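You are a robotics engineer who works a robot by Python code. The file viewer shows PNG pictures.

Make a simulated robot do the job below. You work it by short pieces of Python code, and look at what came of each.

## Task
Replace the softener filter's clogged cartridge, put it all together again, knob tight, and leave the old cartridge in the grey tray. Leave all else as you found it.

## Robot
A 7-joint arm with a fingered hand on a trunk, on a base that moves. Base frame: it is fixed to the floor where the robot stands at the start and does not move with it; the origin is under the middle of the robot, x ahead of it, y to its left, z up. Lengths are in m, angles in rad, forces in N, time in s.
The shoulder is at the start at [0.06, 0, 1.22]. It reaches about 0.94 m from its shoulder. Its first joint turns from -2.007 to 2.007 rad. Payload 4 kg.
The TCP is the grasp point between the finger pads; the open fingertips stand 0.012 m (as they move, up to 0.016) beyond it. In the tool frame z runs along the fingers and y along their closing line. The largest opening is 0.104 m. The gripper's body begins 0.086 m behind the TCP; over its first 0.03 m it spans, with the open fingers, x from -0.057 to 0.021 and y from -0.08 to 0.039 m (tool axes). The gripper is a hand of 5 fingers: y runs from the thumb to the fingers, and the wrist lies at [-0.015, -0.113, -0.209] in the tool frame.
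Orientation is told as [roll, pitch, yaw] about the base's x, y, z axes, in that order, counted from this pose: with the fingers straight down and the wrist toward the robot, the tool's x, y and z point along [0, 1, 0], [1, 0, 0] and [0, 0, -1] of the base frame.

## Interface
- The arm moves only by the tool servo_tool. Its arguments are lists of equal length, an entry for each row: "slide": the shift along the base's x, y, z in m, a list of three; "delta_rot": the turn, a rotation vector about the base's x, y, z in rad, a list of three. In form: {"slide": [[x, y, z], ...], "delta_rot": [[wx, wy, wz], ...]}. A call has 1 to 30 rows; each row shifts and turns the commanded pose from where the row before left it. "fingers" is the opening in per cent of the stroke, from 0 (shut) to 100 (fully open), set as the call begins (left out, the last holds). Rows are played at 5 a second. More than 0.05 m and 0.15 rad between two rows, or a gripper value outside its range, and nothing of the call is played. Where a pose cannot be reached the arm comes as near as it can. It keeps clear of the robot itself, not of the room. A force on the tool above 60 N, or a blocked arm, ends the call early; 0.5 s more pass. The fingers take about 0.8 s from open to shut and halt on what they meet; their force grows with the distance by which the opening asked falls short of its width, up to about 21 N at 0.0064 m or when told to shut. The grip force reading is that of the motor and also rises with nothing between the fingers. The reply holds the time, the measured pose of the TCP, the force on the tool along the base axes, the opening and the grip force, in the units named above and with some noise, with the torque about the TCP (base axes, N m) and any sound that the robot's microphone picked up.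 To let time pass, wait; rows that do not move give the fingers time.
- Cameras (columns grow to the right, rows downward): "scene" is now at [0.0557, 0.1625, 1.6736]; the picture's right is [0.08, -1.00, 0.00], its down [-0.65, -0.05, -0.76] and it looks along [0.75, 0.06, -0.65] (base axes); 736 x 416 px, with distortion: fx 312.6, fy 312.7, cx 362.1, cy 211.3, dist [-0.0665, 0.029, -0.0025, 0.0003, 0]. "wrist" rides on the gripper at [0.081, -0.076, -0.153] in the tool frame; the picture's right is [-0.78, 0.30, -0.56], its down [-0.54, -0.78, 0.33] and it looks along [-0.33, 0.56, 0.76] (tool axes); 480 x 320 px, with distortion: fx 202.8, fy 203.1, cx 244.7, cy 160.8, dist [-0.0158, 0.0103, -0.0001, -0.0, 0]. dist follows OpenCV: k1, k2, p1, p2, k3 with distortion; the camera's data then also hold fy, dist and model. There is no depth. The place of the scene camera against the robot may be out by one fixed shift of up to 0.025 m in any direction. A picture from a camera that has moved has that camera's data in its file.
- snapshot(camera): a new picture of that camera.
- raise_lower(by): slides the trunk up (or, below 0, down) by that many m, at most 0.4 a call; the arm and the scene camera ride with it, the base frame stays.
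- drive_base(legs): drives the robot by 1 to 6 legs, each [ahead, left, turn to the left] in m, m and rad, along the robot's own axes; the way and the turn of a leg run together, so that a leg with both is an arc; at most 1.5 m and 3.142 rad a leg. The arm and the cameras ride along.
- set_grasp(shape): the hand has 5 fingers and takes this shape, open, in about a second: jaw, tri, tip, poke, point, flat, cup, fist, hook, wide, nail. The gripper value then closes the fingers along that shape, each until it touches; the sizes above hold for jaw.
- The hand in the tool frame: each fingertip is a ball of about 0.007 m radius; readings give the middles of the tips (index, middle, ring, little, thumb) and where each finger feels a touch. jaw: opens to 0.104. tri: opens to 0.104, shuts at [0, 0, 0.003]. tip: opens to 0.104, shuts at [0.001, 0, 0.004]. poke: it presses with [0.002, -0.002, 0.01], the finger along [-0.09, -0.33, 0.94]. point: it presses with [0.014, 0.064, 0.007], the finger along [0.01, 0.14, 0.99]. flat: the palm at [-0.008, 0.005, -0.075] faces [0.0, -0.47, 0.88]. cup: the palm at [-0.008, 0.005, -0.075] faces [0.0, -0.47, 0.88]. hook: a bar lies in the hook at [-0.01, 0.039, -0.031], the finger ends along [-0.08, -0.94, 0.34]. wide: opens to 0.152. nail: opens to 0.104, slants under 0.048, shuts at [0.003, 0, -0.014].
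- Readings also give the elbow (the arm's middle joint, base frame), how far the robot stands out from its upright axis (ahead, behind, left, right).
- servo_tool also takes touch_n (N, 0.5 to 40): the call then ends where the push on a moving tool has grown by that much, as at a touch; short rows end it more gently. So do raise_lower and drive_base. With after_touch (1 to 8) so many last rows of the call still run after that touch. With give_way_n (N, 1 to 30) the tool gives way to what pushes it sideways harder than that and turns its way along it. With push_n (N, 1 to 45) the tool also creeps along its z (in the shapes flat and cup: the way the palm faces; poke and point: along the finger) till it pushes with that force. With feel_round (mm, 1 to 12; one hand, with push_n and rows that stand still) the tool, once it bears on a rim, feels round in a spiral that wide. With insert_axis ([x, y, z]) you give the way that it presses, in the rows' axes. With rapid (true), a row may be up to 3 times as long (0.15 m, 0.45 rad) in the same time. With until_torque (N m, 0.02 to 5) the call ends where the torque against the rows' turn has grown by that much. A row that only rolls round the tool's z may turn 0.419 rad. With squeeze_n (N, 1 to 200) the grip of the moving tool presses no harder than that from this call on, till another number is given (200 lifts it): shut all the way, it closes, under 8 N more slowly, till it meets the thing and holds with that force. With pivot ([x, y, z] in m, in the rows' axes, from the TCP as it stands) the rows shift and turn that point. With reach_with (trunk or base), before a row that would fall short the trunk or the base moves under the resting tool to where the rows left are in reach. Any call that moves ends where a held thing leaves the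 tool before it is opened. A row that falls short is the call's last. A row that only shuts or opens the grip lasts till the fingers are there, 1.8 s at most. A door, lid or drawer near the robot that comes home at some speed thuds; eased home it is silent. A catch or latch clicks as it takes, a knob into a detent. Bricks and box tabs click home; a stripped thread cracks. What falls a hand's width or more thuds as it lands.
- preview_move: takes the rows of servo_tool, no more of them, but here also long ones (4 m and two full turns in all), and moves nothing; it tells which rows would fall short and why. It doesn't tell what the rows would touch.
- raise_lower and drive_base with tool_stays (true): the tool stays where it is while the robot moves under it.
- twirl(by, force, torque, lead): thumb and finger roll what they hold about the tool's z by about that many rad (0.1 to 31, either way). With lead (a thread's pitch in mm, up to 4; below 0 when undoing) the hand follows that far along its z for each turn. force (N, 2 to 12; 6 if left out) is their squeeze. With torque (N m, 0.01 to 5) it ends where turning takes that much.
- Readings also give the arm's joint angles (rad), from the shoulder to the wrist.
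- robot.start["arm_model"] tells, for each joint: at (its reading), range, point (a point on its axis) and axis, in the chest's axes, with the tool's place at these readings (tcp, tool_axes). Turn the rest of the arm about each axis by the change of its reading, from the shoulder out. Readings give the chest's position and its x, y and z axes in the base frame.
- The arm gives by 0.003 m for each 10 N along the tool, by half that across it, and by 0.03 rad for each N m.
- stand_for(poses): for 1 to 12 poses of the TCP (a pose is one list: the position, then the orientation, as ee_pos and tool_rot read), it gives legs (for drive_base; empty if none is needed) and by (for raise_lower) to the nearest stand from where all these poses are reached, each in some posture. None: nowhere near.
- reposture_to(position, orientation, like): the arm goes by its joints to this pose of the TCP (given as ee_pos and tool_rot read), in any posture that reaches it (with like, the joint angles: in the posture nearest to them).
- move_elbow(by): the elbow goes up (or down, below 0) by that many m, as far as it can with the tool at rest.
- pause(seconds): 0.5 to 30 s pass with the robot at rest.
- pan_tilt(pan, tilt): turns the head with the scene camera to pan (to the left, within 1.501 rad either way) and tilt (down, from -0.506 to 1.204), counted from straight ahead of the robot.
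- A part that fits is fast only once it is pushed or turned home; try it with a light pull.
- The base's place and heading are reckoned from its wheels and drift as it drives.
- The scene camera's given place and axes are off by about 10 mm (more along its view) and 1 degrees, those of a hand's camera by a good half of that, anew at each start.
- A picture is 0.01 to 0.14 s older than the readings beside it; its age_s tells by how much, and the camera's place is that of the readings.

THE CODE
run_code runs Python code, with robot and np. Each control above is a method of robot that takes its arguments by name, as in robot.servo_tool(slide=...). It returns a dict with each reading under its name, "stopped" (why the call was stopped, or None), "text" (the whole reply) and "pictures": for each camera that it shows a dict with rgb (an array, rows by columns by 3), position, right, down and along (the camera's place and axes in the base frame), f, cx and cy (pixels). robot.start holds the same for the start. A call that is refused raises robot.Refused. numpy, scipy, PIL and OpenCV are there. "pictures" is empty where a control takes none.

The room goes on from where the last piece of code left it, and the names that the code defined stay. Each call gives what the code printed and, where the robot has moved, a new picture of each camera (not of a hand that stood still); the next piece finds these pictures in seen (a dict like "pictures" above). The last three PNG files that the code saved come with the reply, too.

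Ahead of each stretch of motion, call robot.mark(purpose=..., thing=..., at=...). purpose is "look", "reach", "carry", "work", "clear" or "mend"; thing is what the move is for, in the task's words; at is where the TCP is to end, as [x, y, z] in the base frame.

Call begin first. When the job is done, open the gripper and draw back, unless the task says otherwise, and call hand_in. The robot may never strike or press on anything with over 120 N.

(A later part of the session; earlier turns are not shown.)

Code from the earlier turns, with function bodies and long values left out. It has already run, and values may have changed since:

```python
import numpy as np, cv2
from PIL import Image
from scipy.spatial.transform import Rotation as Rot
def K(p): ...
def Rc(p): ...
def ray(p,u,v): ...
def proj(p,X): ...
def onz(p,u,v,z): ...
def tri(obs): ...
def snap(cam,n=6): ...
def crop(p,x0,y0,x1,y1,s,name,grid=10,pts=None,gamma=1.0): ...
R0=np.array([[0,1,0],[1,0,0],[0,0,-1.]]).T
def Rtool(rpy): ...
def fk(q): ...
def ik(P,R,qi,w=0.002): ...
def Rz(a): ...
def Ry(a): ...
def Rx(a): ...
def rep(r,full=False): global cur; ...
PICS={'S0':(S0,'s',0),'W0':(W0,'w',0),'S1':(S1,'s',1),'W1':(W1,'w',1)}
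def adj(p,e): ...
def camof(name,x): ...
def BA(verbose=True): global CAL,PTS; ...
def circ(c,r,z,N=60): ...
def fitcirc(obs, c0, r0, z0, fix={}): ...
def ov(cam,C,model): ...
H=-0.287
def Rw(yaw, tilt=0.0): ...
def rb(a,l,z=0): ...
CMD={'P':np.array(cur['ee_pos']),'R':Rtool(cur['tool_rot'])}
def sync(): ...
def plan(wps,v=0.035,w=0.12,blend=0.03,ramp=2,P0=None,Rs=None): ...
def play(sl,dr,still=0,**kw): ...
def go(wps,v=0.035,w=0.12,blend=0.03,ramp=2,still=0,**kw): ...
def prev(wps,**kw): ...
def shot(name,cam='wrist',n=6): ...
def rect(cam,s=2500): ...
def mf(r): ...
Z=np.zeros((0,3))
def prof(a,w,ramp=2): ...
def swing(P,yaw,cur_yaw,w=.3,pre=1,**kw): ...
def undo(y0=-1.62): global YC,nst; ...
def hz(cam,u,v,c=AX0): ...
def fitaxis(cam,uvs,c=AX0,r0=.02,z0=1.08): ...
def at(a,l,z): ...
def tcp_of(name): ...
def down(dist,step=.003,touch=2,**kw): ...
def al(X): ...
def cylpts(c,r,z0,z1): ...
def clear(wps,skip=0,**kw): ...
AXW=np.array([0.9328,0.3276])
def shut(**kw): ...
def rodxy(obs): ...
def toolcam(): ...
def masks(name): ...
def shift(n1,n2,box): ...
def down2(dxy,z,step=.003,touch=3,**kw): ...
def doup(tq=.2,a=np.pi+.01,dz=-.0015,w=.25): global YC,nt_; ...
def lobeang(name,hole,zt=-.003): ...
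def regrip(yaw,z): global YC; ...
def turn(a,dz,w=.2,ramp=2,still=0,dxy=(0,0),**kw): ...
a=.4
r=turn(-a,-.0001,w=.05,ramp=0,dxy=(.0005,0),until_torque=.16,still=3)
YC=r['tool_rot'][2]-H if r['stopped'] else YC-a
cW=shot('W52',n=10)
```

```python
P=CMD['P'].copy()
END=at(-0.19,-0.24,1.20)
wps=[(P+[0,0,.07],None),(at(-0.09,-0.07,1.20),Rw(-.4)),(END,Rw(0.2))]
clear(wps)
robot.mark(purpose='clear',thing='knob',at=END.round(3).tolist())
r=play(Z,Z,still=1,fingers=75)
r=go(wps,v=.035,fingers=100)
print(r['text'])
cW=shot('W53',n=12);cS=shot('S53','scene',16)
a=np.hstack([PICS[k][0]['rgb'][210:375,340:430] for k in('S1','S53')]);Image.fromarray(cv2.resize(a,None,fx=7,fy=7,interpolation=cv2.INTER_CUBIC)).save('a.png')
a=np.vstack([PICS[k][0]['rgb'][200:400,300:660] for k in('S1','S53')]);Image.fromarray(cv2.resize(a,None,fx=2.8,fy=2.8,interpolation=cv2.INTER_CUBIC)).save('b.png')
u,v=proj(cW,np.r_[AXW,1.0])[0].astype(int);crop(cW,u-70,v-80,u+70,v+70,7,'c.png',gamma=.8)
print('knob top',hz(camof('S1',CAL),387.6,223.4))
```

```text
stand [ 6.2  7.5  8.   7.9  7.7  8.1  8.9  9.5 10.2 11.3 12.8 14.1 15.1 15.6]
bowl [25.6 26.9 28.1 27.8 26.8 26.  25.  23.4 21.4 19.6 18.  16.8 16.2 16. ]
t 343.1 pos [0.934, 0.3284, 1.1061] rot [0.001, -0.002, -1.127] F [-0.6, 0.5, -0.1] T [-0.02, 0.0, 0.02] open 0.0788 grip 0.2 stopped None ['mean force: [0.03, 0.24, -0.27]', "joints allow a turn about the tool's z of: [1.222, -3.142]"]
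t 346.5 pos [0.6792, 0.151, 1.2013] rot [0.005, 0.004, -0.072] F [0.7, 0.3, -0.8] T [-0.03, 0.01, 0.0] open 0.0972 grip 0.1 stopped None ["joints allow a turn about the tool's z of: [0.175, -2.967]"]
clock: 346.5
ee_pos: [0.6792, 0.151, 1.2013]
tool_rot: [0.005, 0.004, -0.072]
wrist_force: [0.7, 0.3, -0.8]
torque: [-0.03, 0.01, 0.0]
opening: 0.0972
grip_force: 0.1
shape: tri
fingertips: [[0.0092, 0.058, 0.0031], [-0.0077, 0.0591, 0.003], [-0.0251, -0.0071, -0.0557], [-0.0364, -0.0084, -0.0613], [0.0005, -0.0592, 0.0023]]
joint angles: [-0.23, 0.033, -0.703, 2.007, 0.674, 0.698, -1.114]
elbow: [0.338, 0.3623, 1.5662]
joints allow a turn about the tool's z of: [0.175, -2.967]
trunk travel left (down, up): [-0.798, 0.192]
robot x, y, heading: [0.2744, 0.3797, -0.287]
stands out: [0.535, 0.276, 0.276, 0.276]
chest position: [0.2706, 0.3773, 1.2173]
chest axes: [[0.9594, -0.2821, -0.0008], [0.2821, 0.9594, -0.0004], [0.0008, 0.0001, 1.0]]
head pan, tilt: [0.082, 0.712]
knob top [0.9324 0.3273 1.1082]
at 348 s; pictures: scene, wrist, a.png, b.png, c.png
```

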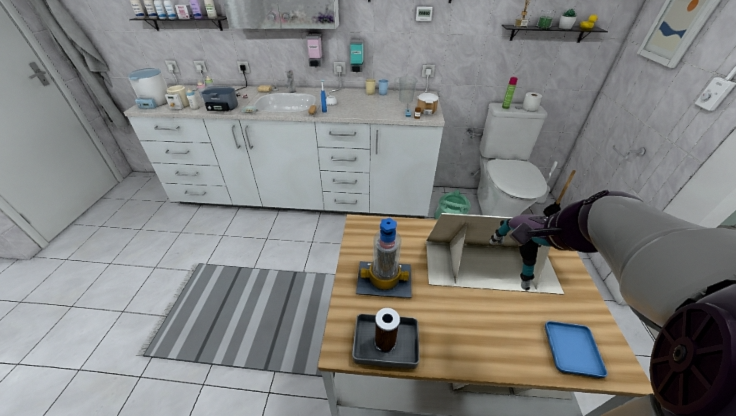

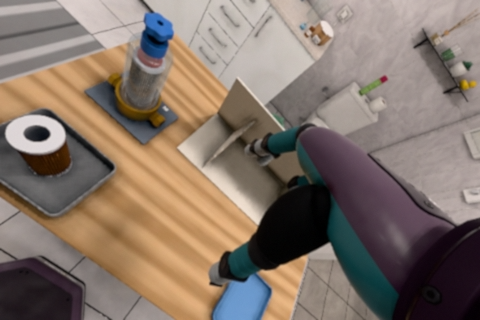

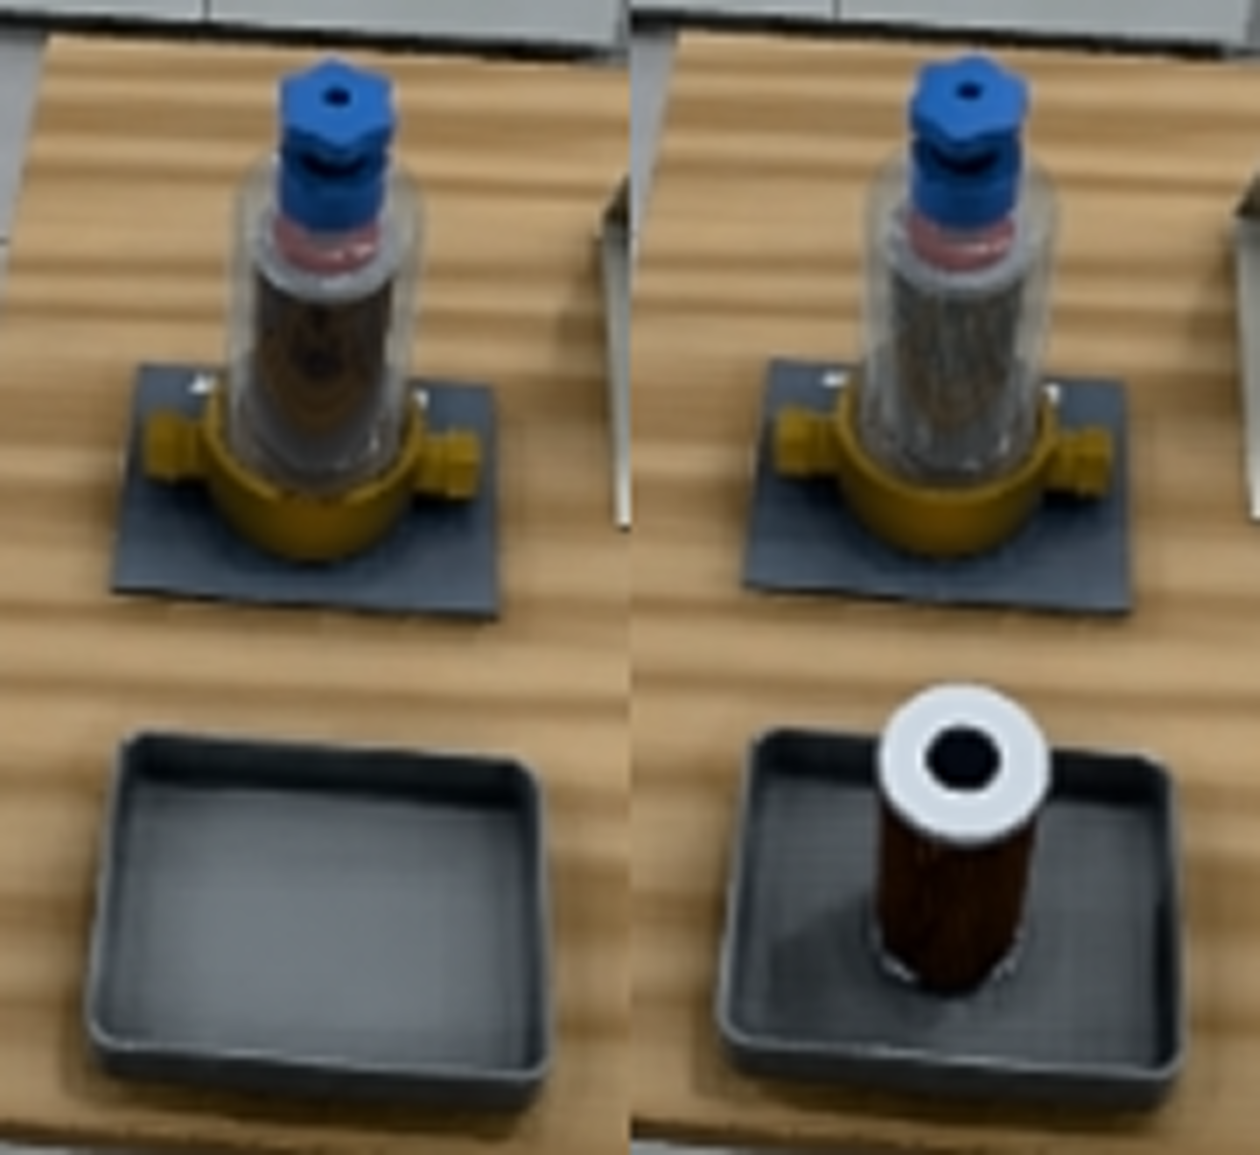

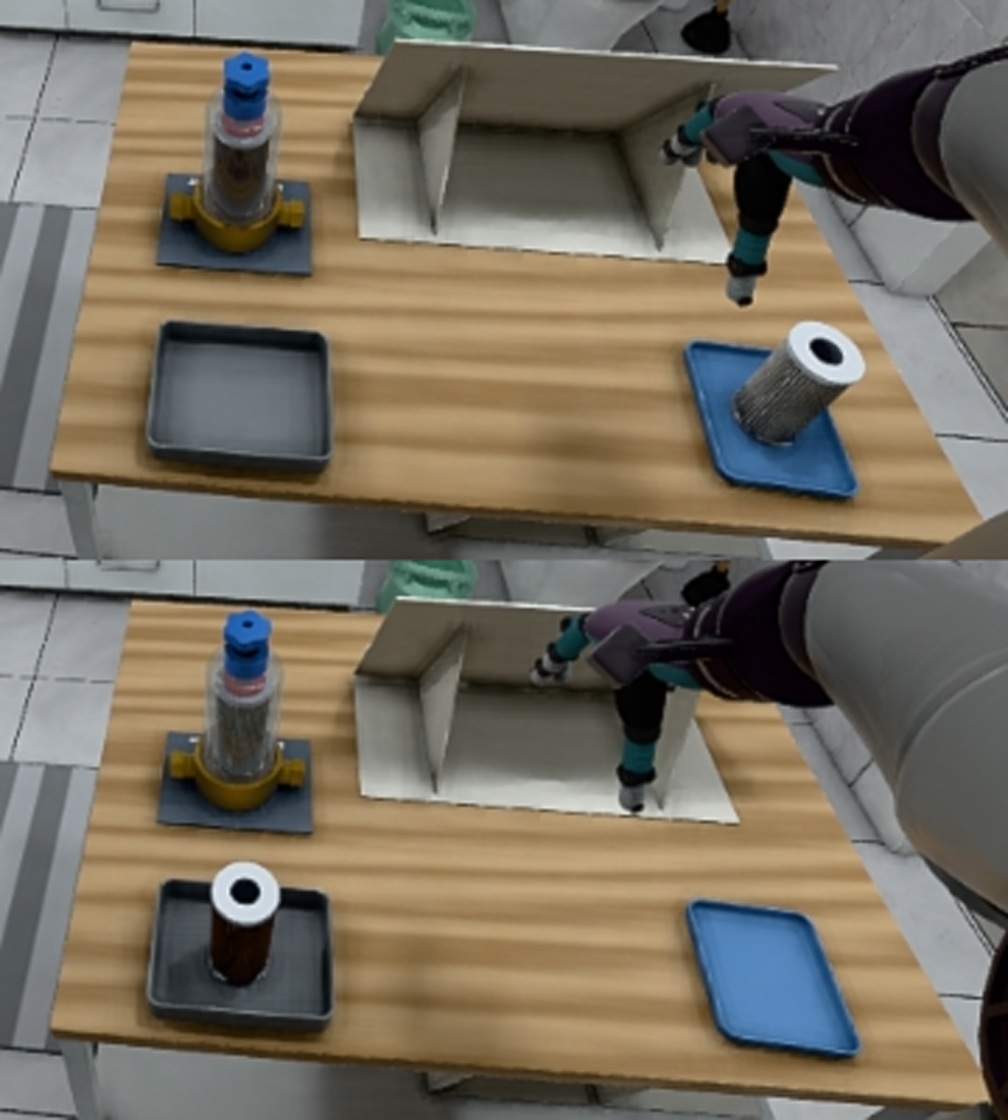

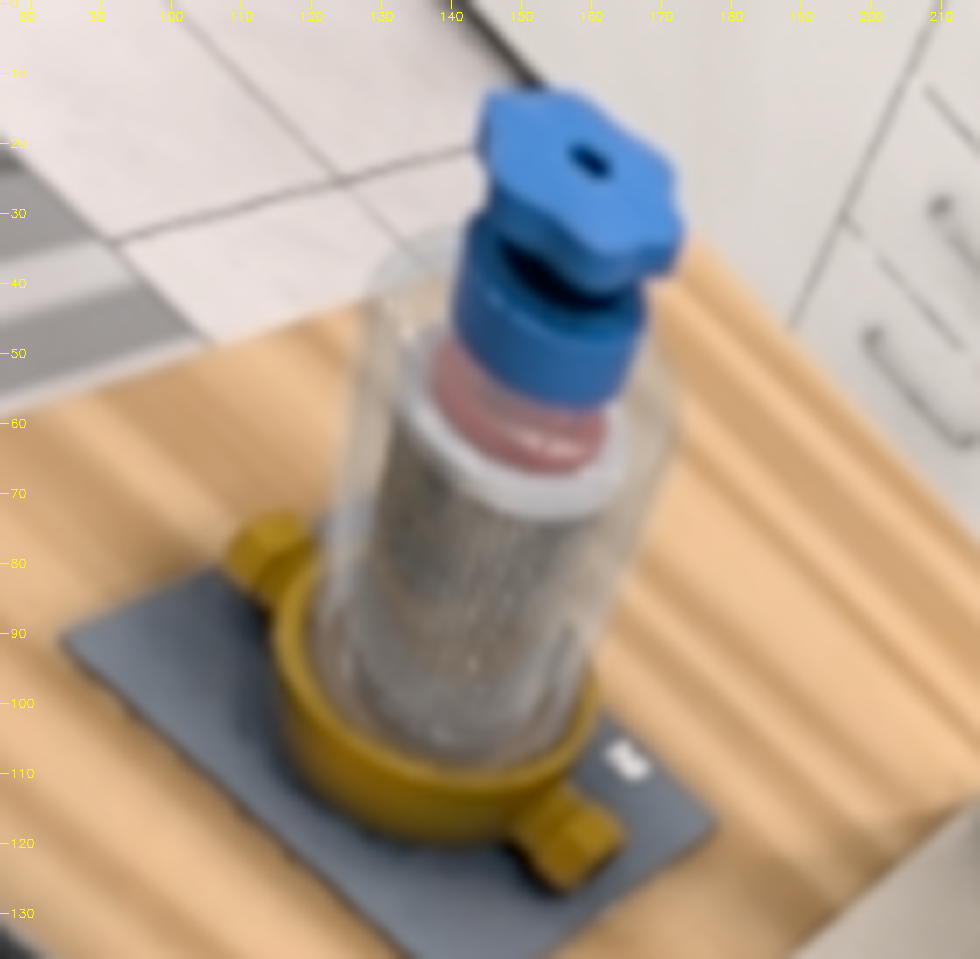

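Request:
hand_in()

```text
Handed in.
```

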